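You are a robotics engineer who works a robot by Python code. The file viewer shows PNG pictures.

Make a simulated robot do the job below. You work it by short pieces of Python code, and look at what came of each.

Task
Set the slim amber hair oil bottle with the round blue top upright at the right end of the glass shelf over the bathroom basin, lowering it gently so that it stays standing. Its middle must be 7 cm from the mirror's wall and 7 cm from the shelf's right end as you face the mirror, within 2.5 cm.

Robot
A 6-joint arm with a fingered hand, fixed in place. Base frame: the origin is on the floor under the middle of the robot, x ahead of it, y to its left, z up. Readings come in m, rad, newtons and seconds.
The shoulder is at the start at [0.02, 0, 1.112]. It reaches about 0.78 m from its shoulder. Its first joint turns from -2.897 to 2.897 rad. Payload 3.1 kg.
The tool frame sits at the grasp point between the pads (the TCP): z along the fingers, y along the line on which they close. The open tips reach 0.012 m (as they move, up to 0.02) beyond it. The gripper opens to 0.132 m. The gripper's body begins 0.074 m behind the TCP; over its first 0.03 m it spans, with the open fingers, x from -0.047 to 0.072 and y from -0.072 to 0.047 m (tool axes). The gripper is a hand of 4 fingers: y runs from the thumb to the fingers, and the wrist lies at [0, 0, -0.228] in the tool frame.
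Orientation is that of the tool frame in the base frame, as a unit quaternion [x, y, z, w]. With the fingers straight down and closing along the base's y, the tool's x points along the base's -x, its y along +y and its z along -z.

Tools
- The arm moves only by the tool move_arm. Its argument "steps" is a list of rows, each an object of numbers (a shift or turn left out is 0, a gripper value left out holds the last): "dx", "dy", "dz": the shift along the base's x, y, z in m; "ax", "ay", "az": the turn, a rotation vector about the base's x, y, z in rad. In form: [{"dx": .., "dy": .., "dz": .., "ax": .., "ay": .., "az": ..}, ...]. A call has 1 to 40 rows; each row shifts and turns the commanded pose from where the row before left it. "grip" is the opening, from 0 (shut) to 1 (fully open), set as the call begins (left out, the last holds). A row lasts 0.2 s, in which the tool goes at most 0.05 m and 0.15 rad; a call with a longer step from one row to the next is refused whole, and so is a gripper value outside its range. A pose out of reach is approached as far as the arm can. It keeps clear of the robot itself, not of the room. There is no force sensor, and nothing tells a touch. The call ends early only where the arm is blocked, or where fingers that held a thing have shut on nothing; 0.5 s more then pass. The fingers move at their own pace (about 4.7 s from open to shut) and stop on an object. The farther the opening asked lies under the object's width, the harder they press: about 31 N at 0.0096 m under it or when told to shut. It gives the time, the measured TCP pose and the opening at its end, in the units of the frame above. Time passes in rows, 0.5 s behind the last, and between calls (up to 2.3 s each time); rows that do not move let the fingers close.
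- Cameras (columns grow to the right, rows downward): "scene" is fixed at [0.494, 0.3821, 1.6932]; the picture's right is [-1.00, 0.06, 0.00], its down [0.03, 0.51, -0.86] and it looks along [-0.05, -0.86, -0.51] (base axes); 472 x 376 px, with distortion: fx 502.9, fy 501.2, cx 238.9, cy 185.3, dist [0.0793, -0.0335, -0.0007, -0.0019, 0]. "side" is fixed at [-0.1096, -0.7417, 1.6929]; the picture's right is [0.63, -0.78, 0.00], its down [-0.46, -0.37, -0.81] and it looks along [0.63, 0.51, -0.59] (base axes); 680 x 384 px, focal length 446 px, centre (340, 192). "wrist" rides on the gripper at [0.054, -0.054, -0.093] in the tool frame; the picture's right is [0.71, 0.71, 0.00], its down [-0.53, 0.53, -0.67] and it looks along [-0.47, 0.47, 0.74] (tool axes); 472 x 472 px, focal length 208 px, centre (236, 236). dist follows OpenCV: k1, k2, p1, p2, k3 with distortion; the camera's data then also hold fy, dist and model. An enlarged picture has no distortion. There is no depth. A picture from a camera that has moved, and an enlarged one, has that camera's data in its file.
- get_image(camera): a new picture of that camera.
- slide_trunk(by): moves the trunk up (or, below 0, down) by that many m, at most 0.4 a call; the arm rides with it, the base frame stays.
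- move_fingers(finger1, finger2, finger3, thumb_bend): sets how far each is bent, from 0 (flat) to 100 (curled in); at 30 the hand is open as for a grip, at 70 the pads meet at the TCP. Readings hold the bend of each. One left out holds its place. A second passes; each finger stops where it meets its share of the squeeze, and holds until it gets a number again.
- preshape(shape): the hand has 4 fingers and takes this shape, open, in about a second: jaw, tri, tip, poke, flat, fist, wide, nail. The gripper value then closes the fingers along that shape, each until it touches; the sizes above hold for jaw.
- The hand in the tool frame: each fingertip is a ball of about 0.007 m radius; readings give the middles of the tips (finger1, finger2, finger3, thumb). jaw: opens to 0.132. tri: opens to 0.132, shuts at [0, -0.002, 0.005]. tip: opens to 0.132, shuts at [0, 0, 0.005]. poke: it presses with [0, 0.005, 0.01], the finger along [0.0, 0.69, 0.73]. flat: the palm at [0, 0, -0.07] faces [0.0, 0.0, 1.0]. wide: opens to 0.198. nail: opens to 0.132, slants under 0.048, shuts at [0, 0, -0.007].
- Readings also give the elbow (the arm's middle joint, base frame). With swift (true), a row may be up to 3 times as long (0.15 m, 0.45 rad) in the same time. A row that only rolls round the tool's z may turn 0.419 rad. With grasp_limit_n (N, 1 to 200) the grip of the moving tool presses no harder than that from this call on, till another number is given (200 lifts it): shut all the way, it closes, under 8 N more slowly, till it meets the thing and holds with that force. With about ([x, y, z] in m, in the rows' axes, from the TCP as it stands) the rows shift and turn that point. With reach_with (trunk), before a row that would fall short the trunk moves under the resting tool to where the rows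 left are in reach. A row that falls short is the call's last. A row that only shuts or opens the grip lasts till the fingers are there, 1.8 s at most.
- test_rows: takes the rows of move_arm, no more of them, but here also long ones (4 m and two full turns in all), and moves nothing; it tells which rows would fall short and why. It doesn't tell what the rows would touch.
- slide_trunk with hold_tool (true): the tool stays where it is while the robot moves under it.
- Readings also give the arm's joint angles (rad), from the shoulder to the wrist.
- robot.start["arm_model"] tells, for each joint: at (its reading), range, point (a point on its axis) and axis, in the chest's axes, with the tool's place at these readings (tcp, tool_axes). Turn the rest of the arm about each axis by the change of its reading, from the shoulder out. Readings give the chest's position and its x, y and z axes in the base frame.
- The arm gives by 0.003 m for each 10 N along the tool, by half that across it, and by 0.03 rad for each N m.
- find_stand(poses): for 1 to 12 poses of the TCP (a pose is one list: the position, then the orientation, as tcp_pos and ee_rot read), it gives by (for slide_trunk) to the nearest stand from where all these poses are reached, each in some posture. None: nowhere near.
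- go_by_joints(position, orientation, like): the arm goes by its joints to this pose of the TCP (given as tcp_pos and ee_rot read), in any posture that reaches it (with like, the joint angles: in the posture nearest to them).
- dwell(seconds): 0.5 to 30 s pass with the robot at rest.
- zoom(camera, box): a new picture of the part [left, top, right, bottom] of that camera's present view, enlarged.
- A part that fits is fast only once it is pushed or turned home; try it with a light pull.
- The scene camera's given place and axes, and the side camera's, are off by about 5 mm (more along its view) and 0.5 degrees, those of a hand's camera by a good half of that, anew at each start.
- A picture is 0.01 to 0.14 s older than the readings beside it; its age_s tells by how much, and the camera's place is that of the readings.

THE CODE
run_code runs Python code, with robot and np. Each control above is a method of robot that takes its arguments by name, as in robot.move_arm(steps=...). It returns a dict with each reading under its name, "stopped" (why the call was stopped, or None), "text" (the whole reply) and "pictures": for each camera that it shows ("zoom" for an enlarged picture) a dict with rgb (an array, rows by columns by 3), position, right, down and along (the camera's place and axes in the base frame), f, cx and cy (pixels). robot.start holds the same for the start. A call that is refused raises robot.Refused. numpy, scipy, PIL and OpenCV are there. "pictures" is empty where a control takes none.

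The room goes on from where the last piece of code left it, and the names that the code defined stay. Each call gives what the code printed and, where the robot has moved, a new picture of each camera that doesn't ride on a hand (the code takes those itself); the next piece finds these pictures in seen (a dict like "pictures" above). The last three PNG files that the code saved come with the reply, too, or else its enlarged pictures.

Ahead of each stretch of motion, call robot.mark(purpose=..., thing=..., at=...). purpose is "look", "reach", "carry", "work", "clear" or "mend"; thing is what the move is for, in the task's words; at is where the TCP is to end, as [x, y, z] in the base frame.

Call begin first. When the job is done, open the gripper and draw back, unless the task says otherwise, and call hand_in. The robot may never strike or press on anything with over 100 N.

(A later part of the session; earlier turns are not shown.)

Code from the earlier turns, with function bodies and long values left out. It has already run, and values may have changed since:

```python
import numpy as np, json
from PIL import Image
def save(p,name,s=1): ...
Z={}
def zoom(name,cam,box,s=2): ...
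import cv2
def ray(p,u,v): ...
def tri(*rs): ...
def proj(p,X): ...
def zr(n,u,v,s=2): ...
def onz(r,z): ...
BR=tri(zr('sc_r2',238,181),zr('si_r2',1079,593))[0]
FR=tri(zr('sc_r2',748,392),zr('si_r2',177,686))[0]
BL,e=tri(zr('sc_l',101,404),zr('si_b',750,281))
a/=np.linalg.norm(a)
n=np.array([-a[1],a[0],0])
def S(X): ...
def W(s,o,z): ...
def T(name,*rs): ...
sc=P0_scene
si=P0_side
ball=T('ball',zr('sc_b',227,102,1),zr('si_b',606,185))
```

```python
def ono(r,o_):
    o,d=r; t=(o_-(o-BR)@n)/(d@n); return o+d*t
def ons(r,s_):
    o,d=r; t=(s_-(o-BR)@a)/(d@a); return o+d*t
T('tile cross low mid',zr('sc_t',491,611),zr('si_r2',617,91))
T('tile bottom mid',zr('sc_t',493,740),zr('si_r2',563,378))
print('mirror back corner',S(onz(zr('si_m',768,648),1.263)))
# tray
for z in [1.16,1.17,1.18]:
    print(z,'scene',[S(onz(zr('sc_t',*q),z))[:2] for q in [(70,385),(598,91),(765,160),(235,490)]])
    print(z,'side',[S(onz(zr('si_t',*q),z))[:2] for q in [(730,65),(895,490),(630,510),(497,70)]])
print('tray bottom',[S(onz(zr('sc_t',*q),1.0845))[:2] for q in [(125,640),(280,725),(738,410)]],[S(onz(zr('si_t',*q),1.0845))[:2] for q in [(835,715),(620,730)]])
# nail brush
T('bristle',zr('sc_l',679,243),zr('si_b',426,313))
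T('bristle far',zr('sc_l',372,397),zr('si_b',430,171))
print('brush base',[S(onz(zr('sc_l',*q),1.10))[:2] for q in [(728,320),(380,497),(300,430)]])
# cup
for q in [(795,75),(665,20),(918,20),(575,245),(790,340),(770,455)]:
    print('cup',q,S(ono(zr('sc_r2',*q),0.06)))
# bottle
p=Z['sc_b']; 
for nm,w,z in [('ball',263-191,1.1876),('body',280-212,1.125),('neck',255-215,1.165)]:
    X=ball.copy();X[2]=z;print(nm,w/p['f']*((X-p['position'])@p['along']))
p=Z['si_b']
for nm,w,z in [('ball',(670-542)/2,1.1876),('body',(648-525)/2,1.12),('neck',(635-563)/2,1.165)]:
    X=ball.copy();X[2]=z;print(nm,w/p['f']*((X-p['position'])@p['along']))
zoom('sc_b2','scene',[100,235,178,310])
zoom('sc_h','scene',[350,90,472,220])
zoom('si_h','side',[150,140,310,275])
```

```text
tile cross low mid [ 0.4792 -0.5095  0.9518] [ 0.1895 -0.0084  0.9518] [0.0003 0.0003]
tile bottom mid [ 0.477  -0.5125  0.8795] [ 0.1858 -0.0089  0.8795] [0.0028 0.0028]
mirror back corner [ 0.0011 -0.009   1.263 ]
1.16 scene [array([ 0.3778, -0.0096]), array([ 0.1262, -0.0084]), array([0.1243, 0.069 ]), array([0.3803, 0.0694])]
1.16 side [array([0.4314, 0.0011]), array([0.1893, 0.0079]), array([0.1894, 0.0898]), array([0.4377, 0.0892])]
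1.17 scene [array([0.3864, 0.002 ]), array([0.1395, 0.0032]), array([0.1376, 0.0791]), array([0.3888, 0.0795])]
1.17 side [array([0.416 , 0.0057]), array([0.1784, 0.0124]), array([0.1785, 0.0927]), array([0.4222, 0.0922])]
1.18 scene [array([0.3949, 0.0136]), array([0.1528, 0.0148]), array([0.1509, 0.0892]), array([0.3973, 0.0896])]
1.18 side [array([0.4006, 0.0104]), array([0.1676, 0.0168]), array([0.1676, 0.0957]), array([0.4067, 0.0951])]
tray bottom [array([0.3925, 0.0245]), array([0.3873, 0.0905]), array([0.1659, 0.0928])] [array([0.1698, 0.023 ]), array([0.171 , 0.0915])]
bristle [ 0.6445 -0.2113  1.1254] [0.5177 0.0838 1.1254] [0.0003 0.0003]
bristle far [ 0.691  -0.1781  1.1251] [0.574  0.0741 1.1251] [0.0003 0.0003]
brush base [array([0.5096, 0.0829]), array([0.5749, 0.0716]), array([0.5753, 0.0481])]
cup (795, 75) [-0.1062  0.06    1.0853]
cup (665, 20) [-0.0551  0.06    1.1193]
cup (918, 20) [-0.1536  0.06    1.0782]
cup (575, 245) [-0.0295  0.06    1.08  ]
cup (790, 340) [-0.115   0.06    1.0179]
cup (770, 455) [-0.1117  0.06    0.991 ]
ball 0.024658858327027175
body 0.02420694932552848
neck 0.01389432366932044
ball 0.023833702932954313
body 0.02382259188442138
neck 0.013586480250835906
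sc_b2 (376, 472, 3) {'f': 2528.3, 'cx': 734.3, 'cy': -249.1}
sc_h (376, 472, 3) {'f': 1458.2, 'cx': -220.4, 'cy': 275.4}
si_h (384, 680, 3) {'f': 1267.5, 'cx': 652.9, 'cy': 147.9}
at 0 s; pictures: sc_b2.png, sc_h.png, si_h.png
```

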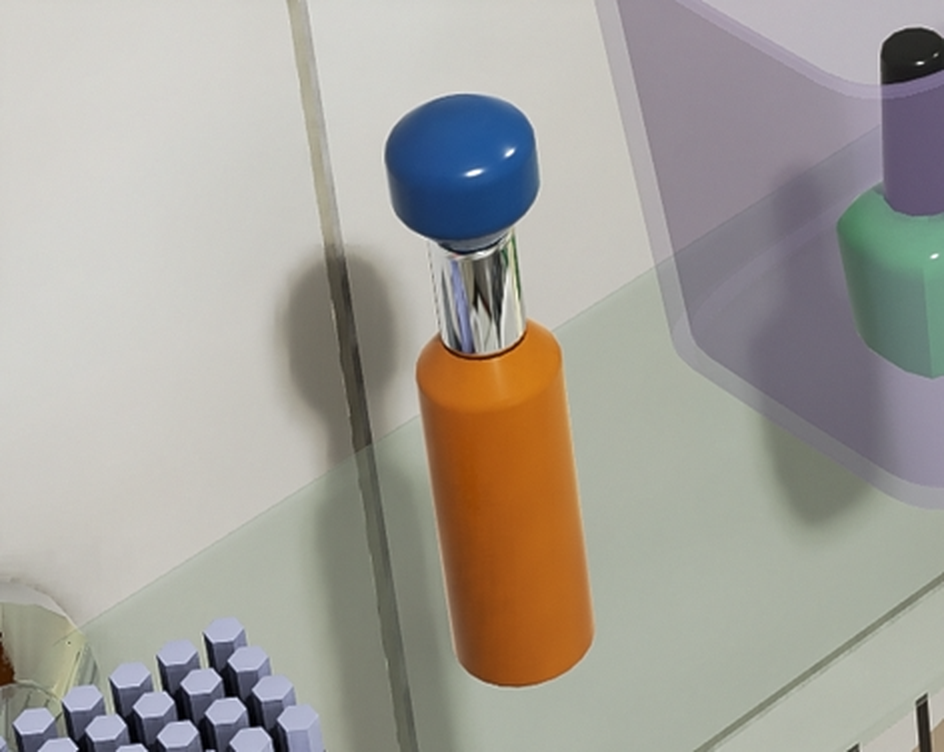

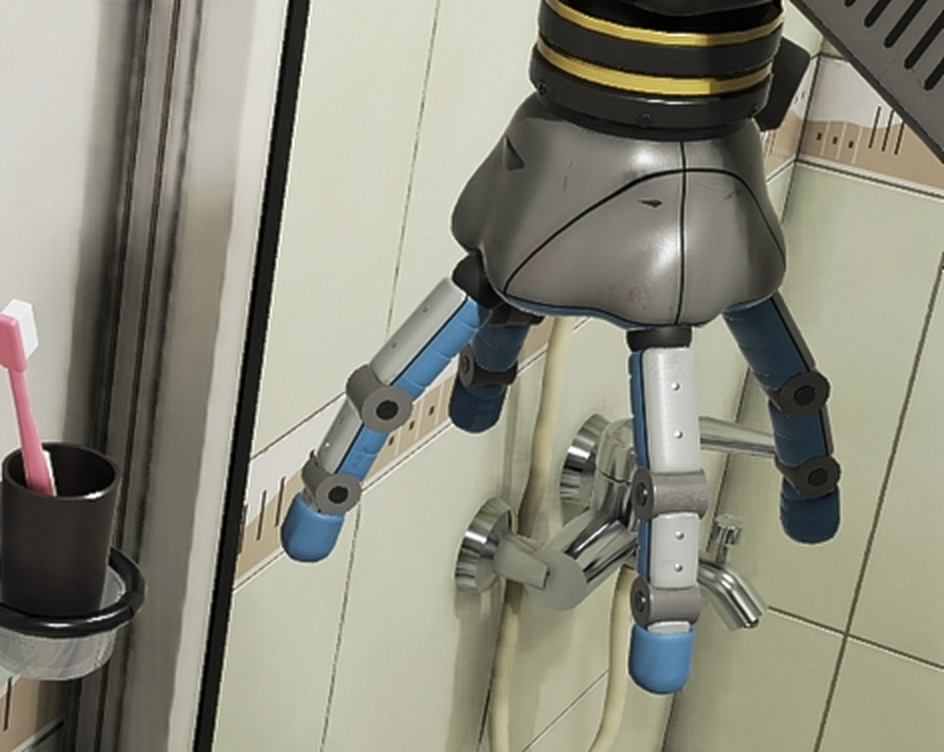

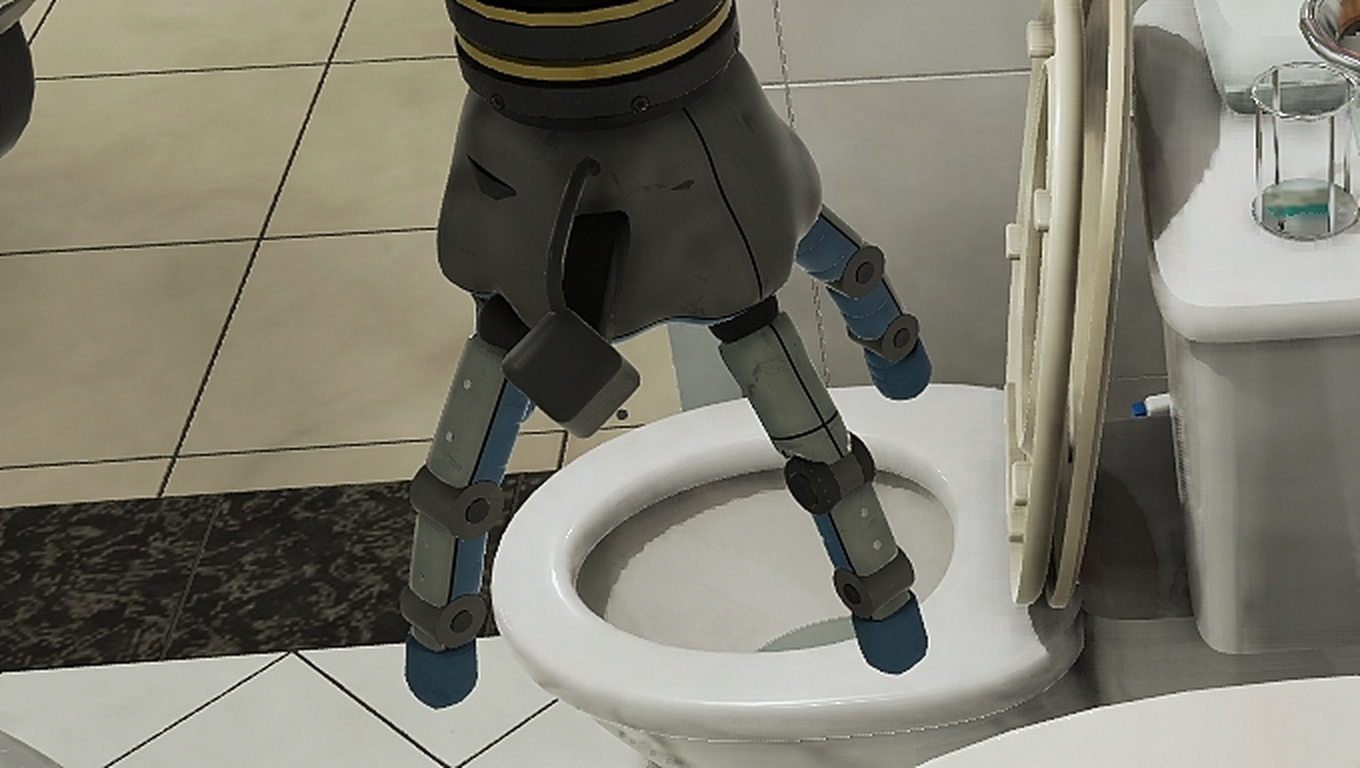

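```python
from scipy.spatial.transform import Rotation as Rot
from scipy.optimize import least_squares
st=robot.start
def tips(r):
    R=Rot.from_quat(r['ee_rot']).as_matrix(); return np.array(r['tcp_pos'])+np.array(r['fingertips'])@R.T
tp=tips(st)
for nm,i,q1,q2 in [('f1',0,(809,516),(440,675)),('f3',2,(308,535),(903,372)),('th',3,(475,408),(893,640))]:
    X,e=tri(zr('sc_h',*q1),zr('si_h',*q2)); print(nm,X,tp[i],X-tp[i],e)
T('spray top',ray(sc,345/2,662/2),zr('si_t',560,500))
am=st['arm_model']; q0=np.array(am['at']); AX=np.array(am['axis']); PT=np.array(am['point']); RG=np.array(am['range'])
CH=np.array(st['chest position']); CA=np.array(st['chest axes']).T
def fk(q,all=False):
    R=np.eye(3);t=np.zeros(3);pts=[]
    for i in range(7):
        pts.append(CH+CA@(R@PT[i]+t))
        if i==2: continue
        Ri=Rot.from_rotvec(AX[i]/np.linalg.norm(AX[i])*(q[i]-q0[i])).as_matrix()
        ti=PT[i]-Ri@PT[i]
        t=R@ti+t;R=R@Ri
    P=CH+CA@(R@np.array(am['tcp'])+t); Rt=CA@R@np.array(am['tool_axes']).T
    return (P,Rt,pts) if all else (P,Rt)
idx=[0,1,3,4,5,6]
def ik(P,R,seed):
    def f(x):
        q=np.zeros(7);q[idx]=x;p,r=fk(q)
        return np.r_[p-P,0.3*Rot.from_matrix(r@R.T).as_rotvec()]
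    s=least_squares(f,np.array(seed)[idx]); q=np.zeros(7);q[idx]=s.x; return q,np.linalg.norm(s.fun)
print(fk(q0)[0])
up=np.array([0,0,1.])
def Rg(roll,pitch=0):
    z=-n*np.cos(pitch)-up*np.sin(pitch); u=up*np.cos(pitch)-n*np.sin(pitch)
    # roll 0: hand camera on top
    w=np.cross(z,u)   # (x+y)/sqrt2
    x=(u+w)/2**.5; y=(w-u)/2**.5
    R=np.c_[x,y,z]; return R@Rot.from_rotvec([0,0,roll]).as_matrix()
for k in range(4):
    R=Rg(k*np.pi/2); print('roll',k,np.linalg.det(R),'cam',S(W(0,0,0)+R@np.array([.054,-.054,-.093])))
    seed=[0.3,0.8,0,1.6,0,-0.8,-2.0]
    for s_,o_,z_ in [(0.459,0.2,1.17),(0.459,0.07,1.15),(0.25,0.15,1.18),(0.07,0.07,1.15),(0.07,0.2,1.17)]:
        q,e=ik(W(s_,o_,z_),R,seed); seed=q; print('  ',q,round(e,5))
```

```text
f1 [ 0.0938 -0.3212  1.2742] [ 0.0982 -0.319   1.2723] [-0.0044 -0.0022  0.0019] [0.0014273711669635966, 0.0014273711669636055]
f3 [ 0.2408 -0.3202  1.2734] [ 0.2422 -0.3189  1.2722] [-0.0014 -0.0013  0.0012] [0.0004965282099104762, 0.0004965282099105444]
th [ 0.168  -0.3932  1.2733] [ 0.1702 -0.3923  1.2721] [-0.0022 -0.0009  0.0012] [0.0008157380439584648, 0.0008157380439586081]
spray top [ 0.5818 -0.3061  0.968 ] [0.4062 0.0618 0.968 ] [0.0013 0.0013]
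[ 0.1685 -0.319   1.2778]
roll 0 1.0000000000000002 cam [-0.      0.093   0.0764]
   [ 0.0303  0.3951  0.      2.0329  0.8886 -1.0711 -4.4599] 0.0
   [ 0.2315  0.7422  0.      1.4986  0.7772 -0.838  -4.509 ] 0.0
   [ 0.706   0.2582  0.      2.202   0.0949 -0.8916 -3.9867] 0.0
   [ 1.1754  0.6396  0.      1.6924 -0.5444 -0.8392 -3.5425] 0.0
   [ 1.3465  0.2726  0.      2.2319 -0.6696 -1.045  -3.5487] 0.0
roll 1 1.0000000000000002 cam [-0.0764  0.093   0.    ]
   [ 0.0304  0.3951  0.      2.033   0.8885 -1.0712 -2.889 ] 0.0
   [ 0.2315  0.7422  0.      1.4987  0.7771 -0.8381 -2.938 ] 0.0
   [ 0.7061  0.2583  0.      2.2021  0.0948 -0.8917 -2.4158] 0.0
   [ 1.1755  0.6397  0.      1.6923 -0.5444 -0.8392 -1.9717] 0.0
   [ 1.3466  0.2727  0.      2.2318 -0.6697 -1.0451 -1.9779] 0.0
roll 2 1.0000000000000002 cam [-0.      0.093  -0.0764]
   [ 0.0303  0.3952  0.      2.0329  0.8886 -1.0712 -1.3182] 0.0
   [ 0.2315  0.7423  0.      1.4986  0.7772 -0.8381 -1.3673] 0.0
   [ 0.706   0.2583  0.      2.2021  0.0949 -0.8918 -0.8451] 0.0
   [ 1.1754  0.6397  0.      1.6924 -0.5443 -0.8393 -0.4011] 0.0
   [ 1.3465  0.2727  0.      2.2319 -0.6695 -1.0452 -0.4073] 0.0
roll 3 1.0000000000000002 cam [ 0.0764  0.093  -0.    ]
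   [ 0.0303  0.3952  0.      2.0328  0.8887 -1.0712  0.2525] 0.0
   [ 0.2314  0.7423  0.      1.4985  0.7773 -0.8381  0.2034] 0.0
   [ 0.7059  0.2582  0.      2.202   0.095  -0.8917  0.7257] 0.0
   [ 1.1754  0.6396  0.      1.6924 -0.5443 -0.8392  1.1697] 0.0
   [ 1.3465  0.2726  0.      2.2319 -0.6695 -1.0451  1.1636] 0.0
at 0 s; pictures: none, as the robot has not moved
```

```python
def ony(r,y):
    o,d=r; return o+d*(y-o[1])/d[1]
for q in [(480,280),(386,410),(338,494),(308,535)]:
    print('finger3 joint',ony(zr('sc_h',*q),-0.313)-np.array(st['tcp_pos']))
Rpick=Rot.from_rotvec([0,0,np.radians(4)]).as_matrix()@Rg(np.pi/2)
dpick=Rpick[:,2]
B=np.array([0.6192,-0.2687,1.15])
pre=B-0.135*dpick+np.array([0,0,0.015])
qpre,e=ik(pre,Rpick,[0.03,0.4,0,2.0,0.88,-1.07,-2.8]);print(pre,qpre,e)
print(ik(B-0.008*dpick,Rpick,qpre))
ft=np.array(st['fingertips'])
for t in np.linspace(0,1,11):
    P,R=fk(q0+t*(qpre-q0)); tt=P+ft@R.T
    print(round(t,1),S(P),'min o',round(min(S(x)[1] for x in tt),3),'min z',round(tt[:,2].min(),3))
# bottle profile: heights where silhouette points lie
def zat(r,C=B):
    o,d=r; t=((C-o)[:2]@d[:2])/(d[:2]@d[:2]); X=o+d*t; return round(X[2],4),round(np.linalg.norm((X-C)[:2]),4)
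print('scene',[(q,zat(zr('sc_b2',*q))) for q in [(385,155),(389,198),(537,142),(540,185),(429,238),(513,230),(441,333),(526,322),(416,372),(563,358),(457,650),(594,635)]])
print('side',[(q,zat(zr('si_b',*q))) for q in [(543,168),(542,200),(670,170),(668,200),(566,245),(640,250),(561,335),(633,335),(531,368),(657,372),(520,620),(637,628)]])
```

```text
finger3 joint [0.0372 0.0062 0.0791]
finger3 joint [0.0571 0.0062 0.0402]
finger3 joint [0.0669 0.0062 0.014 ]
finger3 joint [0.0736 0.0062 0.0009]
[ 0.5168 -0.1807  1.165 ] [ 0.0962  0.3721  0.      2.0968  0.7333 -1.0363 -2.7864] 1.6547757326809882e-10
(array([ 0.2648,  0.7188,  0.    ,  1.5431,  0.6426, -0.8018, -2.8362]), np.float64(7.704404694187767e-11))
0.0 [0.1065 0.3465 1.2778] min o 0.295 min z 1.273
0.1 [0.1432 0.2766 1.2492] min o 0.219 min z 1.235
0.2 [0.1937 0.2168 1.2263] min o 0.157 min z 1.203
0.3 [0.2509 0.1705 1.209 ] min o 0.111 min z 1.177
0.4 [0.308  0.1383 1.1962] min o 0.082 min z 1.156
0.5 [0.3593 0.12   1.1864] min o 0.068 min z 1.141
0.6 [0.4009 0.1142 1.1782] min o 0.068 min z 1.128
0.7 [0.4306 0.1198 1.1711] min o 0.081 min z 1.118
0.8 [0.4478 0.1358 1.1654] min o 0.106 min z 1.112
0.9 [0.4535 0.1615 1.1627] min o 0.142 min z 1.109
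1.0 [0.4497 0.1961 1.165 ] min o 0.188 min z 1.114
scene [((385, 155), (np.float64(1.1922), np.float64(0.0116))), ((389, 198), (np.float64(1.1836), np.float64(0.0119))), ((537, 142), (np.float64(1.1903), np.float64(0.0122))), ((540, 185), (np.float64(1.1817), np.float64(0.0119))), ((429, 238), (np.float64(1.1743), np.float64(0.0065))), ((513, 230), (np.float64(1.1733), np.float64(0.0068))), ((441, 333), (np.float64(1.1546), np.float64(0.0066))), ((526, 322), (np.float64(1.1541), np.float64(0.0071))), ((416, 372), (np.float64(1.1474), np.float64(0.0114))), ((563, 358), (np.float64(1.1455), np.float64(0.0123))), ((457, 650), (np.float64(1.086), np.float64(0.011))), ((594, 635), (np.float64(1.0842), np.float64(0.012)))]
side [((543, 168), (np.float64(1.1909), np.float64(0.0116))), ((542, 200), (np.float64(1.184), np.float64(0.0114))), ((670, 170), (np.float64(1.1919), np.float64(0.0119))), ((668, 200), (np.float64(1.1855), np.float64(0.0119))), ((566, 245), (np.float64(1.1745), np.float64(0.0065))), ((640, 250), (np.float64(1.1743), np.float64(0.0074))), ((561, 335), (np.float64(1.1547), np.float64(0.0065))), ((633, 335), (np.float64(1.1556), np.float64(0.0071))), ((531, 368), (np.float64(1.147), np.float64(0.0118))), ((657, 372), (np.float64(1.1477), np.float64(0.0121))), ((520, 620), (np.float64(1.0884), np.float64(0.0113))), ((637, 628), (np.float64(1.0881), np.float64(0.0117)))]
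at 0 s; pictures: none, as the robot has not moved
```

```python
boxes={'tray':([0.155,0.01,1.08],[0.405,0.098,1.183]),'shelf':([0,0,1.075],[0.59,0.12,1.086]),'mirror':([0,-.01,1.26],[0.61,0.018,2]),
'wall':([-1,-1,0],[2,-0.009,2]),'nbrush':([0.505,0.045,1.08],[0.585,0.095,1.127]),'cup':([-0.13,0,1.03],[-0.015,0.13,1.2])}
def dbox(x,b): return np.linalg.norm(np.maximum(0,np.maximum(np.array(b[0])-x,x-np.array(b[1]))))
def handpts(r):
    pts=[]
    for d in [(1,0),(0,1),(-1,0),(0,-1)]:
        k=0.037+0.02*(r-0.025)/0.048
        for rr,zz,rad in [(r,0.007,.008),((r*3+k)/4,-0.012,.011),(k,-0.038,.012),(0.035,-0.08,.016)]:
            pts.append((np.array([d[0]*rr,d[1]*rr,zz]),rad))
    pts.append((np.array([.058,-.058,-.1]),.022)); pts.append((np.array([0,0,-.12]),.05))
    return pts
def clear(P,R,r):
    out={}
    for k,b in boxes.items(): out[k]=min(dbox(S(P+R@p),b)-rad for p,rad in handpts(r))
    return out
for wp in [(0.44,0.24,1.22),(0.44,0.26,1.20),(0.44,0.26,1.24),(0.42,0.27,1.22),(0.44,0.28,1.22),(0.44,0.28,1.20)]:
    q,e=ik(W(*wp),Rpick,qpre); m={}
    for t in np.linspace(0,1,41):
        c=clear(*fk(q0+t*(q-q0)),0.073)
        for k in c: m[k]=round(min(m.get(k,9),float(c[k])),3)
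    print(wp,q,m)
print(clear(B-0.007*dpick,Rpick,0.04))
```

```text
(0.44, 0.24, 1.22) [ 0.0258  0.1202  0.      2.2042  0.8728 -0.9703 -2.9489] {'tray': 0.042, 'shelf': 0.086, 'mirror': 0.071, 'wall': 0.098, 'nbrush': 0.101, 'cup': 0.156}
(0.44, 0.26, 1.2) [-0.0246  0.1259  0.      2.291   0.8787 -1.0564 -2.8918] {'tray': 0.049, 'shelf': 0.072, 'mirror': 0.074, 'wall': 0.101, 'nbrush': 0.101, 'cup': 0.156}
(0.44, 0.26, 1.24) [-0.0245  0.0299  0.      2.2275  0.9589 -0.9595 -3.0417] {'tray': 0.055, 'shelf': 0.113, 'mirror': 0.083, 'wall': 0.11, 'nbrush': 0.128, 'cup': 0.161}
(0.42, 0.27, 1.22) [ 0.002   0.0057  0.      2.3454  0.8829 -1.0005 -2.9374] {'tray': 0.061, 'shelf': 0.095, 'mirror': 0.086, 'wall': 0.113, 'nbrush': 0.122, 'cup': 0.159}
(0.44, 0.28, 1.22) [-0.0803  0.0314  0.      2.3152  0.9645 -1.0445 -2.9831] {'tray': 0.06, 'shelf': 0.1, 'mirror': 0.085, 'wall': 0.112, 'nbrush': 0.12, 'cup': 0.16}
(0.44, 0.28, 1.2) [-0.0803  0.0845  0.      2.3451  0.9275 -1.0931 -2.9063] {'tray': 0.058, 'shelf': 0.08, 'mirror': 0.081, 'wall': 0.108, 'nbrush': 0.113, 'cup': 0.158}
{'tray': np.float64(0.009418390626652728), 'shelf': np.float64(0.021417631713681617), 'mirror': np.float64(0.08363162713752323), 'wall': np.float64(0.060459555790090984), 'nbrush': np.float64(0.007385429290724287), 'cup': np.float64(0.3642285405890236)}
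at 0 s; pictures: none, as the robot has not moved
```

```python
def show(r):
    print({k:r[k] for k in ['stopped','t','tcp_pos','ee_rot','width','bend','fingertips','joint angles','chest position']}); print('shelf frame',S(np.array(r['tcp_pos'])))
WP=W(0.43,0.27,1.21)
q1,e=ik(WP,Rpick,qpre); print(q1)
G=B-0.007*dpick
robot.mark(purpose='reach',thing='slim amber hair oil bottle',at=[float(x) for x in G])
r=robot.go_by_joints(position=[float(x) for x in WP],orientation=[float(x) for x in Rot.from_matrix(Rpick).as_quat()],like=[float(x) for x in q1])
show(r)
```

```text
[-0.0256  0.055   0.      2.3335  0.8924 -1.039  -2.9177]
{'stopped': None, 't': 4.4, 'tcp_pos': [0.4506, -0.1426, 1.2092], 'ee_rot': [-0.027, 0.705, -0.483, 0.519], 'width': 0.1319, 'bend': [30.0, 30.0, 30.0, 30.0], 'fingertips': [[0.0721, 0.0002, 0.0047], [0.0003, 0.0725, 0.0048], [-0.0719, 0.0003, 0.0048], [0.0001, -0.0731, 0.0049]], 'joint angles': [-0.021, 0.054, 0.0, 2.337, 0.887, -1.042, -2.911], 'chest position': [0.001, 0.0014, 1.1102]}
shelf frame [0.4303 0.27   1.2092]
at 4 s; pictures: scene, side
```

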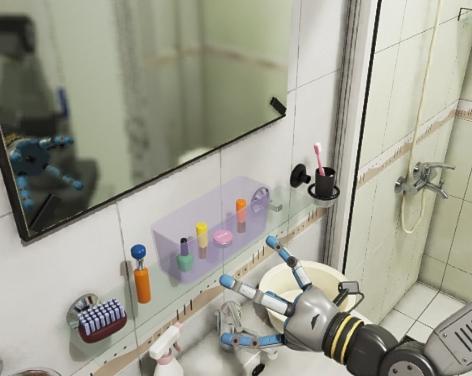

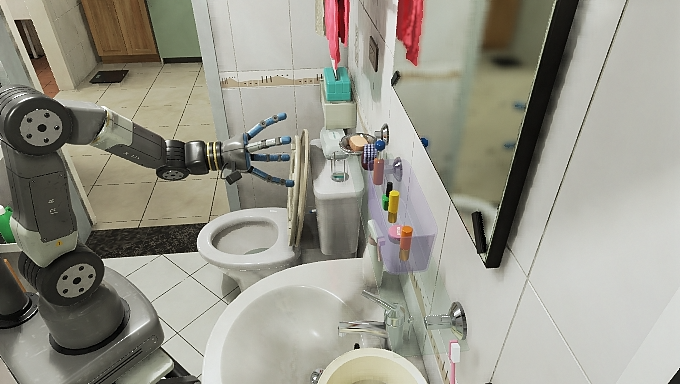

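```python
from PIL import ImageDraw
def overlay(name,pts,s=2,rad=0.0072):
    p=Z[name]; im=Image.open(name+'.png').convert('RGB'); d=ImageDraw.Draw(im)
    for X in pts:
        u,v=proj(p,X)*s; rr=rad*p['f']/((X-p['position'])@p['along'])*s
        d.ellipse([u-rr,v-rr,u+rr,v+rr],outline=(255,0,0)); print(name,round(u,1),round(v,1),round(rr,1))
    im.save(name+'.png')
r1=r
zoom('sc_h1','scene',[200,225,320,360]); overlay('sc_h1',tips(r))
zoom('si_h1','side',[230,105,340,195]); overlay('si_h1',tips(r))
p=robot.get_image(camera='wrist')['pictures']['wrist']; Z['w1']=p; save(p,'w1.png',2); overlay('w1',[ball],rad=0.012)
```

```text
sc_h1 (376, 472, 3) {'f': 1410.8, 'cx': 176.8, 'cy': -111.6}
sc_h1 505.5 402.0 26.6
sc_h1 267.8 633.9 29.3
sc_h1 261.9 319.1 31.7
sc_h1 519.2 96.5 28.6
si_h1 (384, 680, 3) {'f': 1901.3, 'cx': 574.7, 'cy': 371.2}
si_h1 740.5 659.3 29.4
si_h1 705.0 445.0 27.0
si_h1 674.7 97.2 28.7
si_h1 710.8 293.3 31.5
w1 504.7 276.1 17.5
at 4 s; pictures: sc_h1.png, si_h1.png, w1.png
```

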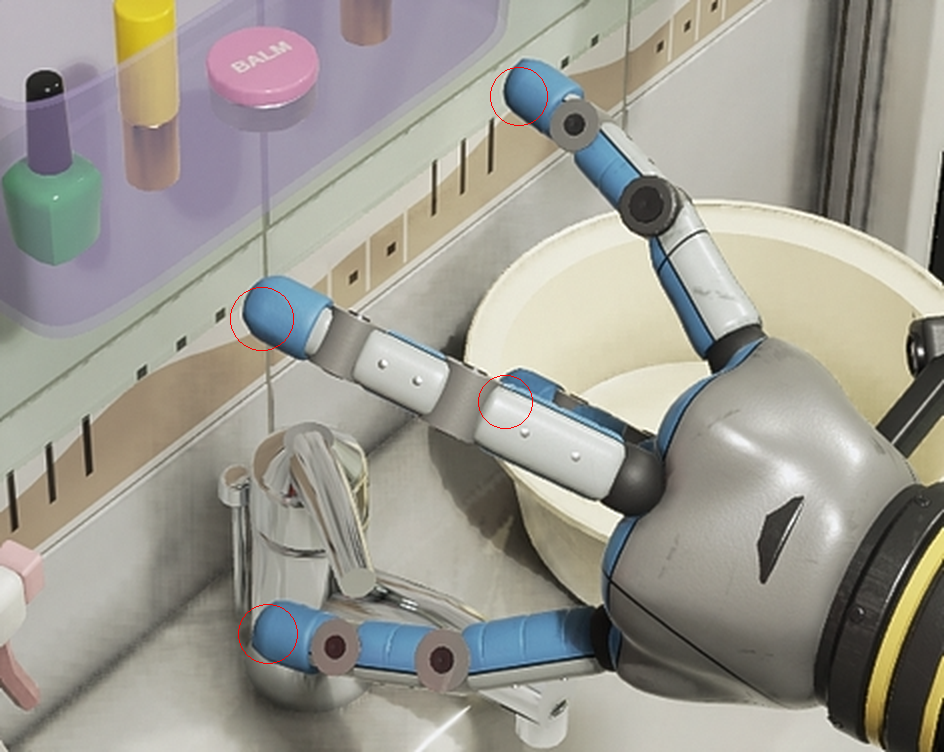

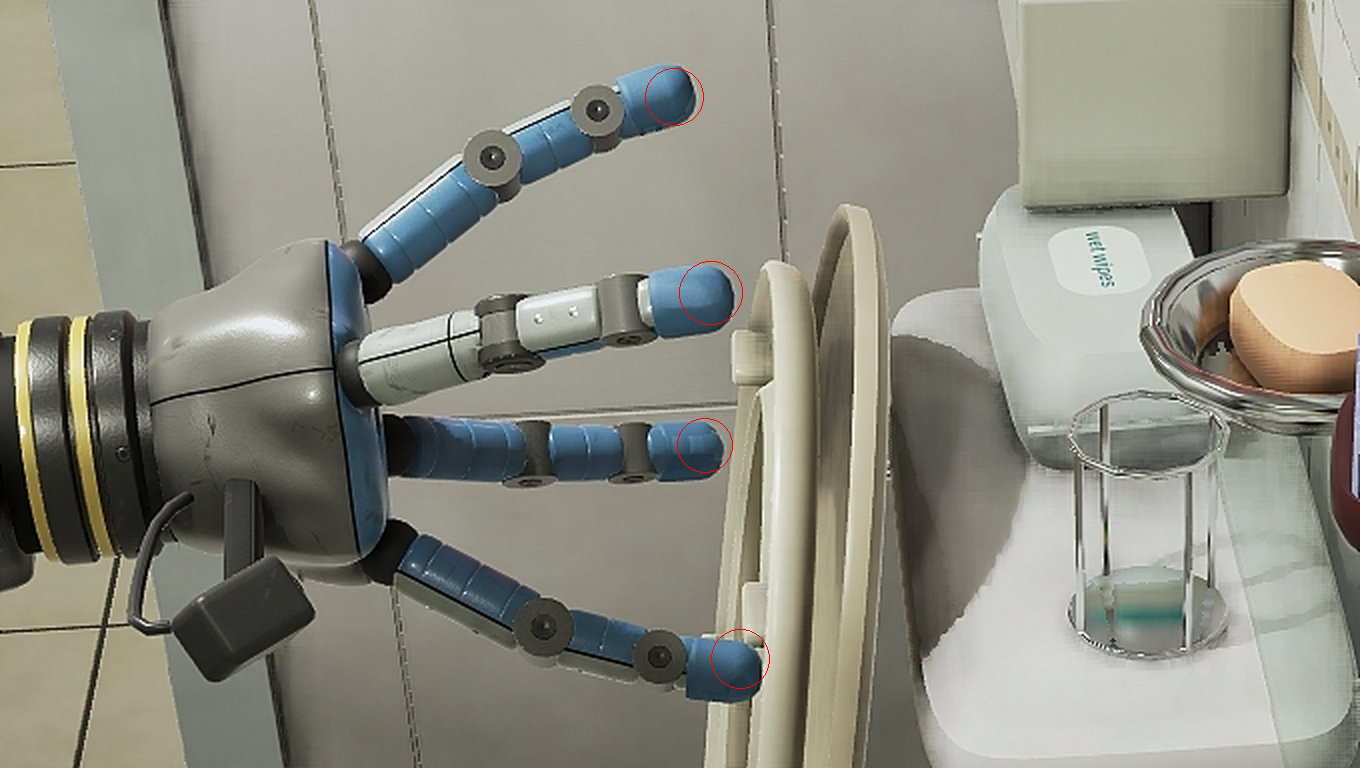

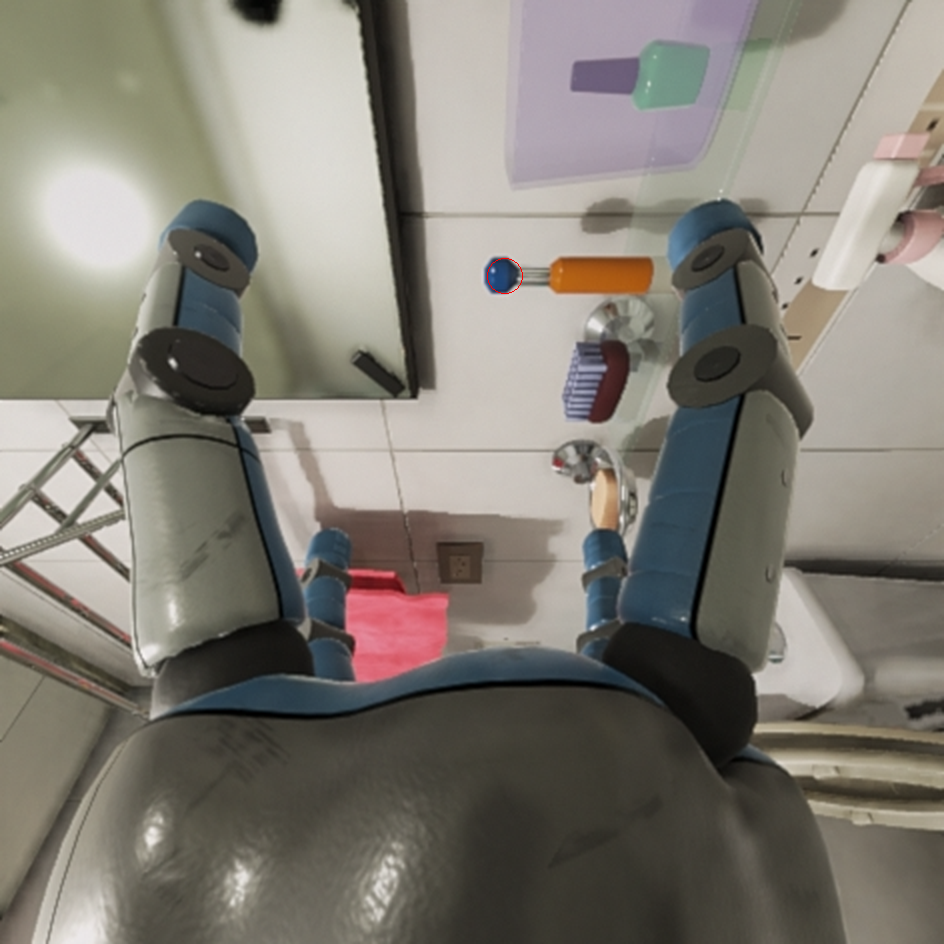

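```python
tp=tips(r1); offs=[]
for nm,i,qa,qb in [('f2',1,(282,629),(697,449)),('f3',2,(275,308),(666,95)),('th',3,(532,87),(702,297))]:
    X,e=tri(zr('sc_h1',*qa),zr('si_h1',*qb)); offs.append(X-tp[i]); print(nm,X-tp[i],e)
OFF=np.mean(offs,0); print('camera minus arm',OFF,OFF@a,OFF@n)
def rows_from(Ps,Rs=None):
    rows=[]
    for i in range(1,len(Ps)):
        d=Ps[i]-Ps[i-1]; row=dict(dx=float(d[0]),dy=float(d[1]),dz=float(d[2]))
        if Rs is not None:
            w=Rot.from_matrix(Rs[i]@Rs[i-1].T).as_rotvec(); row.update(ax=float(w[0]),ay=float(w[1]),az=float(w[2]))
        rows.append(row)
    return rows
def ease(t): return t*t*(3-2*t)
def bez(C,t):
    C=[np.array(c,float) for c in C]
    while len(C)>1: C=[C[i]*(1-t)+C[i+1]*t for i in range(len(C)-1)]
    return C[0]
Ba=B-OFF
PG=Ba-0.052*dpick
Ps=[bez([WP,PG-0.06*dpick,PG],ease(t)) for t in np.linspace(0,1,14)]
rows=rows_from(Ps); print(robot.test_rows(steps=rows)['text'])
for i,P in enumerate(Ps):
    rad=max(0.04,0.073-max(0,i*0.2-0.3)*0.014); print(S(P),round(min(clear(P+OFF,Rpick,rad).values()),3))
```

```text
f2 [-0.0036 -0.0007  0.0008] [1.6612924589713198e-05, 1.6612924589719067e-05]
f3 [-0.0033 -0.0007  0.0023] [0.00024952799321949074, 0.0002495279932195065]
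th [-0.0037 -0.0014  0.0015] [0.00039446790601963536, 0.00039446790601955177]
camera minus arm [-0.0035 -0.0009  0.0016] -0.0031401228621708056 0.0018317254411276157
every row is in reach
fingertips at the last pose, as now bent (base frame): [[0.554, -0.276, 1.098], [0.62, -0.198, 1.098], [0.62, -0.198, 1.199], [0.553, -0.276, 1.2]]
[0.43 0.27 1.21] 0.151
[0.4308 0.2667 1.2079] 0.148
[0.433  0.2576 1.2024] 0.137
[0.4362 0.244  1.1945] 0.123
[0.44   0.2274 1.1853] 0.105
[0.4439 0.2091 1.1761] 0.085
[0.4477 0.1903 1.1676] 0.066
[0.451  0.172  1.1605] 0.048
[0.4537 0.1552 1.1552] 0.034
[0.4557 0.1405 1.1516] 0.025
[0.4572 0.1284 1.1496] 0.019
[0.458  0.1193 1.1487] 0.014
[0.4585 0.1135 1.1485] 0.014
[0.4587 0.1115 1.1484] 0.015
at 4 s; pictures: scene, side
```

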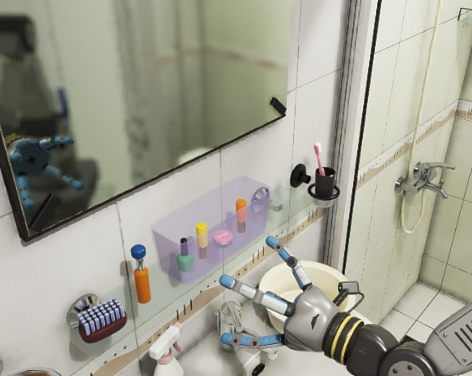

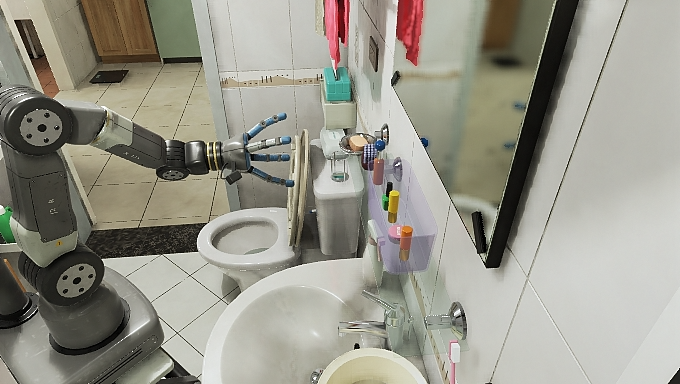

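```python
robot.mark(purpose='reach',thing='slim amber hair oil bottle',at=[float(x) for x in Ba-0.007*dpick])
r=robot.move_arm(steps=rows,grip=0.47); show(r); r2=r; CMD=PG.copy()
print(PG, Rot.from_matrix(Rot.from_quat(r['ee_rot']).as_matrix()@Rpick.T).as_rotvec())
zoom('sc_h2','scene',[105,228,215,316]); overlay('sc_h2',tips(r)+OFF)
zoom('si_h2','side',[305,125,418,189]); overlay('si_h2',tips(r)+OFF)
p=robot.get_image(camera='wrist')['pictures']['wrist']; Z['w2']=p; save(p,'w2.png',2); overlay('w2',[ball-OFF],rad=0.012)
```

```text
{'stopped': None, 't': 7.5, 'tcp_pos': [0.5849, -0.2341, 1.1491], 'ee_rot': [-0.025, 0.706, -0.483, 0.518], 'width': 0.0613, 'bend': [51.0, 51.0, 51.0, 51.0], 'fingertips': [[0.0375, -0.0002, 0.0057], [-0.0008, 0.0371, 0.005], [-0.0374, -0.0006, 0.005], [-0.0002, -0.0368, 0.0052]], 'joint angles': [0.216, 0.609, 0.0, 1.752, 0.649, -0.908, -2.793], 'chest position': [0.001, 0.0005, 1.1119]}
shelf frame [0.4596 0.1102 1.1491]
[ 0.5833 -0.2339  1.1484] [-0.002  -0.0016 -0.0051]
sc_h2 (376, 472, 3) {'f': 2152.5, 'cx': 571.2, 'cy': -182.4}
sc_h2 576.6 480.8 37.0
sc_h2 377.3 634.0 38.7
sc_h2 354.3 415.3 40.1
sc_h2 557.3 272.3 38.3
si_h2 (384, 680, 3) {'f': 2673.7, 'cx': 211.0, 'cy': 402.0}
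si_h2 689.1 628.4 38.3
si_h2 627.0 474.1 36.7
si_h2 633.4 243.3 37.9
si_h2 693.3 388.5 39.5
w2 373.7 366.5 31.3
at 7 s; pictures: scene, side, sc_h2.png, si_h2.png, w2.png
```

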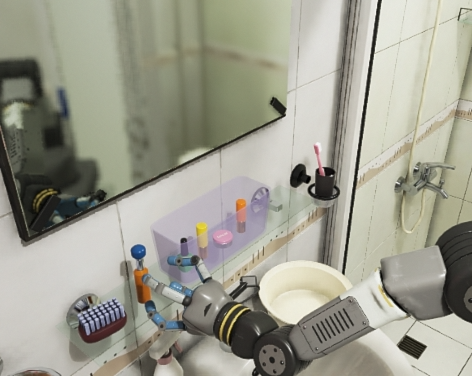

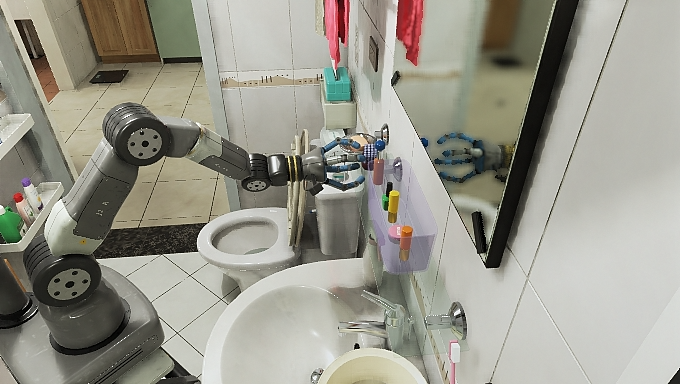

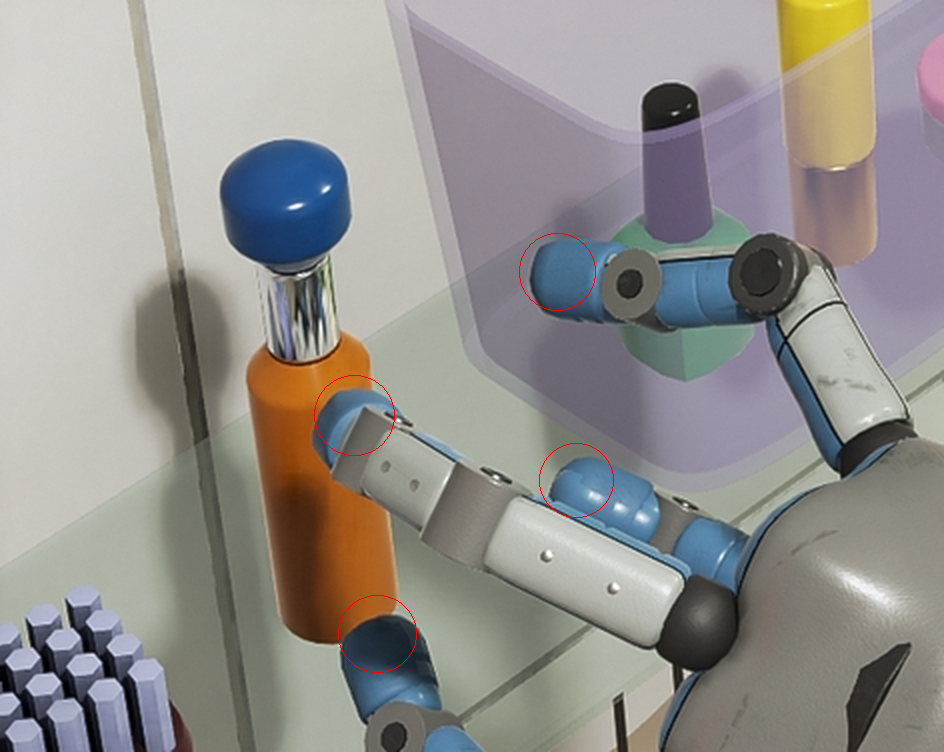

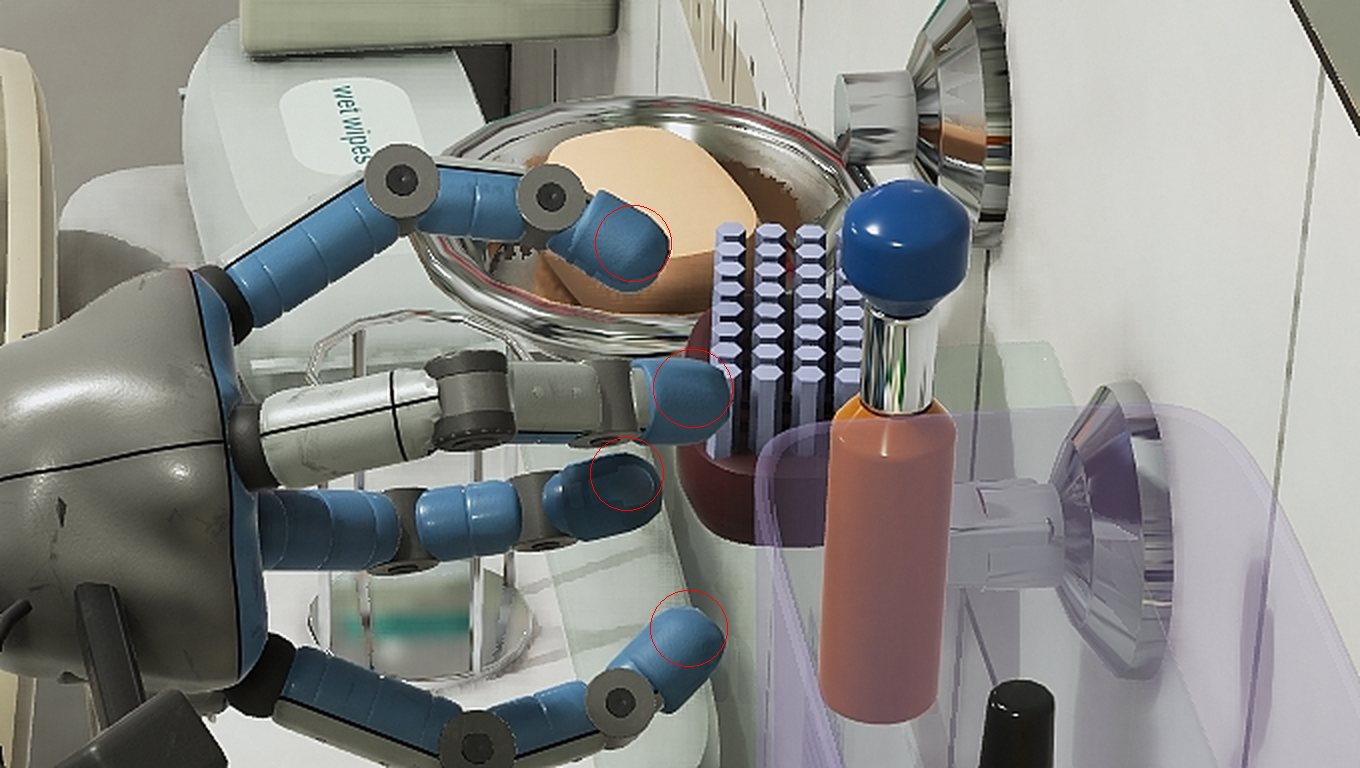

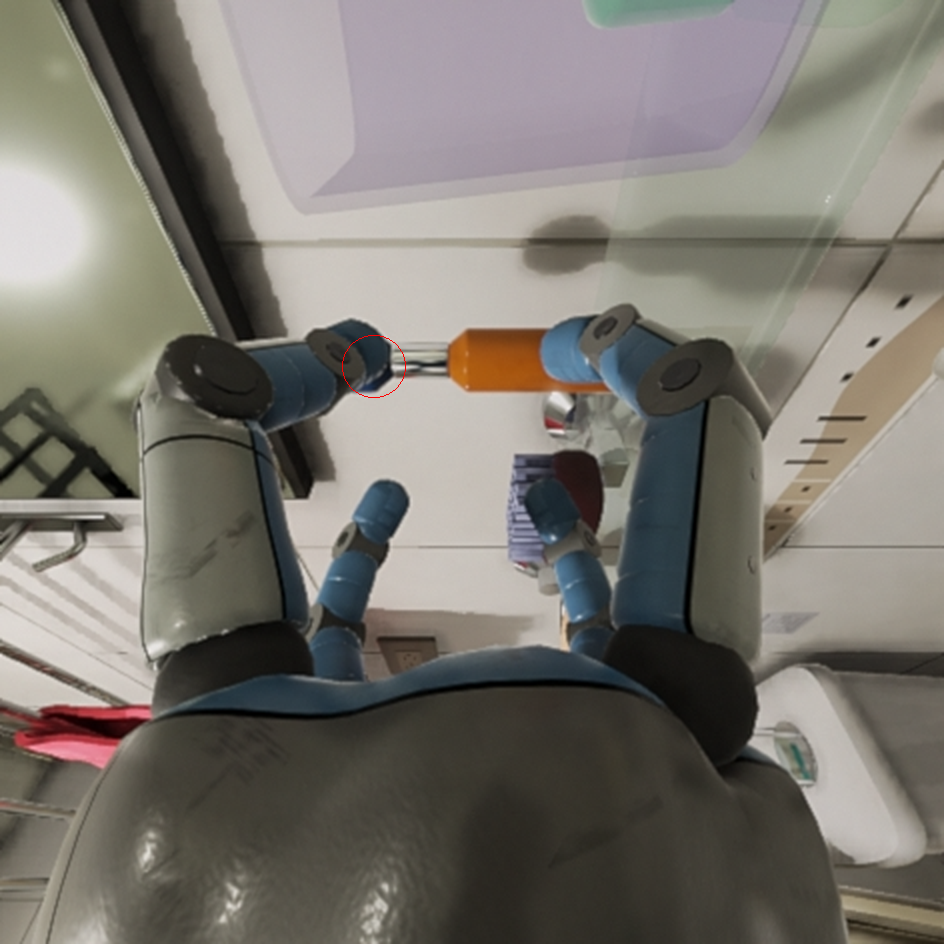

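```python
tp=tips(r2); offs=[]
for nm,i,qa,qb in [('f1',0,(586,492),(686,644)),('f2',1,(382,652),(624,488)),('f3',2,(354,428),(630,252)),('th',3,(567,279),(692,400))]:
    X,e=tri(zr('sc_h2',*qa),zr('si_h2',*qb)); offs.append(X-tp[i]); print(nm,X-tp[i],e)
OFF2=np.mean(offs,0); print('camera minus arm',OFF2,OFF2@a,OFF2@n)
R2=Rot.from_quat(r2['ee_rot']).as_matrix(); P2=np.array(r2['tcp_pos'])
lat=np.cross(up,dpick)
d=B-OFF2-P2; print('bottle from TCP: ahead, left, up',d@dpick,d@lat,d[2])
pw=Z['w2']
print('wrist predicted',[proj(pw,np.array([B[0],B[1],z])-OFF2)*2 for z in (1.147,1.1876)])
print('wrist tips predicted',[proj(pw,x)*2 for x in tp])
o,dd=zr('w2',467,360)
for fw in [0.046,0.05,0.054]:
    t=(fw-(o-P2)@dpick)/(dd@dpick); X=o+dd*t-P2; print(fw,X@lat,X[2]+P2[2])
zoom('w2z','wrist',[140,130,330,320]); overlay('w2z',list(tp)+[np.array([B[0],B[1],1.147])-OFF2])
```

```text
f1 [-0.005  -0.0011 -0.0013] [0.00027865013739041694, 0.00027865013739034506]
f2 [-0.0039 -0.0003 -0.002 ] [0.00035858458766919527, 0.00035858458766949283]
f3 [-0.0034 -0.0001 -0.0006] [5.197634487338449e-06, 5.19763448741068e-06]
th [-0.005  -0.0015 -0.0002] [0.00035466214698395626, 0.00035466214698408934]
camera minus arm [-0.0043 -0.0007 -0.001 ] -0.0035582636534557963 0.002540885215151382
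bottle from TCP: ahead, left, up 0.05134815911333072 -0.0005091872429440103 0.001928263725835988
wrist predicted [array([472.942 , 366.6137]), array([367.5033, 366.525 ])]
wrist tips predicted [array([569.683 , 358.7359]), array([543.8337, 502.5956]), array([391.6071, 501.1035]), array([368.5002, 362.5467])]
0.046 -0.005957729439159307 1.1501909983795382
0.05 -0.0039401629992027514 1.1502559428332224
0.054 -0.0019225965592463104 1.1503208872869066
w2z (472, 472, 3) {'f': 517.3, 'cx': 238.5, 'cy': 263.3}
w2z 719.7 245.2 68.6
w2z 655.5 602.6 51.7
w2z 277.3 598.9 51.9
w2z 219.8 254.6 68.4
w2z 479.3 264.8 46.5
at 7 s; pictures: w2z.png
```

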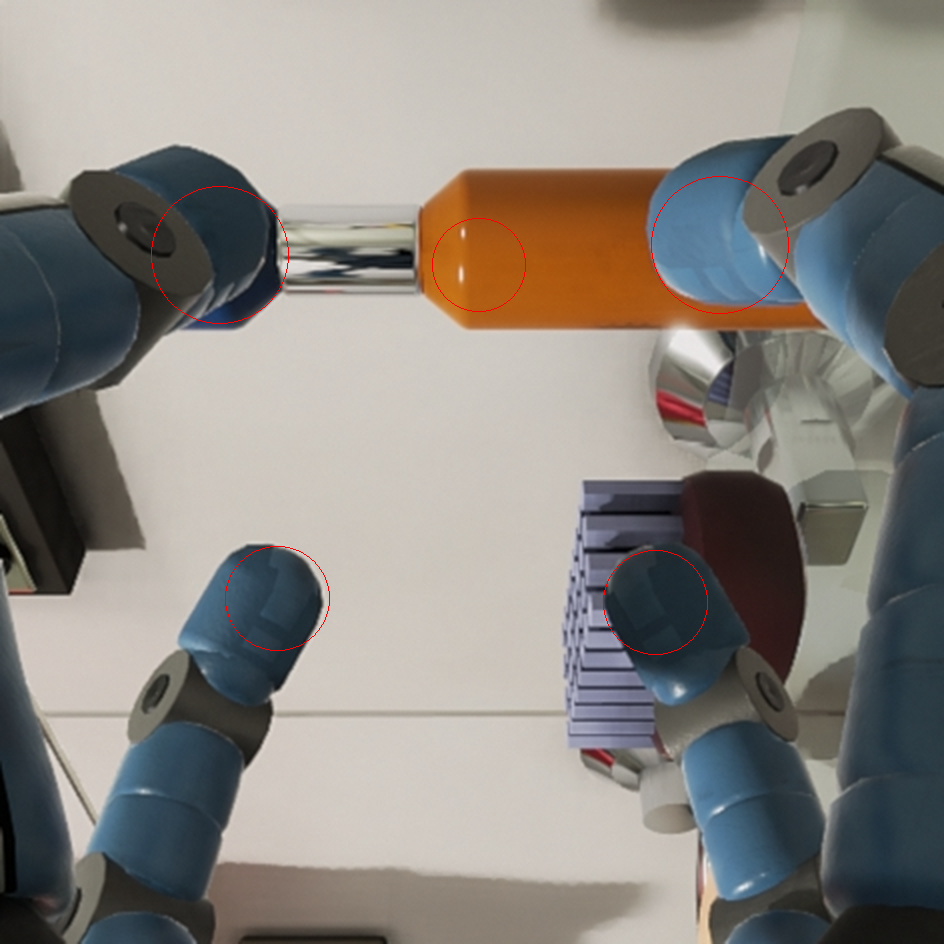

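```python
D=0.048*dpick-0.0011*lat+np.array([0,0,0.002])
print(clear(P2+D+OFF2,Rpick,0.037))
robot.mark(purpose='reach',thing='slim amber hair oil bottle',at=[float(x) for x in P2+D])
Ps=[CMD+D*ease(t) for t in np.linspace(0,1,8)]
r=robot.move_arm(steps=rows_from(Ps)); show(r); r3=r; CMD=Ps[-1]; print(P2+D)
zoom('sc_h3','scene',[95,228,205,316])
zoom('si_h3','side',[315,125,428,189])
zoom('w3z','wrist',[140,130,330,320]); overlay('w3z',[np.array(r['tcp_pos'])+0.005*dpick])
```

```text
{'tray': np.float64(0.00920757660748537), 'shelf': np.float64(0.022373251464328902), 'mirror': np.float64(0.0839500401492452), 'wall': np.float64(0.05692337341655384), 'nbrush': np.float64(0.009527610595224122), 'cup': np.float64(0.36360276302779493)}
{'stopped': None, 't': 9.3, 'tcp_pos': [0.62, -0.2674, 1.1514], 'ee_rot': [-0.025, 0.706, -0.482, 0.518], 'width': 0.0613, 'bend': [51.0, 51.0, 51.0, 51.0], 'fingertips': [[0.0375, -0.0002, 0.0057], [-0.0008, 0.0371, 0.005], [-0.0374, -0.0006, 0.005], [-0.0002, -0.0368, 0.0052]], 'joint angles': [0.271, 0.735, 0.0, 1.508, 0.649, -0.789, -2.847], 'chest position': [0.0011, 0.0004, 1.1119]}
shelf frame [0.4606 0.0618 1.1514]
[ 0.6206 -0.2662  1.1511]
sc_h3 (376, 472, 3) {'f': 2154.5, 'cx': 613.6, 'cy': -182.5}
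si_h3 (384, 680, 3) {'f': 2673.7, 'cx': 151.0, 'cy': 402.0}
w3z (472, 472, 3) {'f': 517.3, 'cx': 238.5, 'cy': 263.3}
w3z 464.8 447.4 60.1
at 9 s; pictures: scene, side, sc_h3.png, si_h3.png, w3z.png
```

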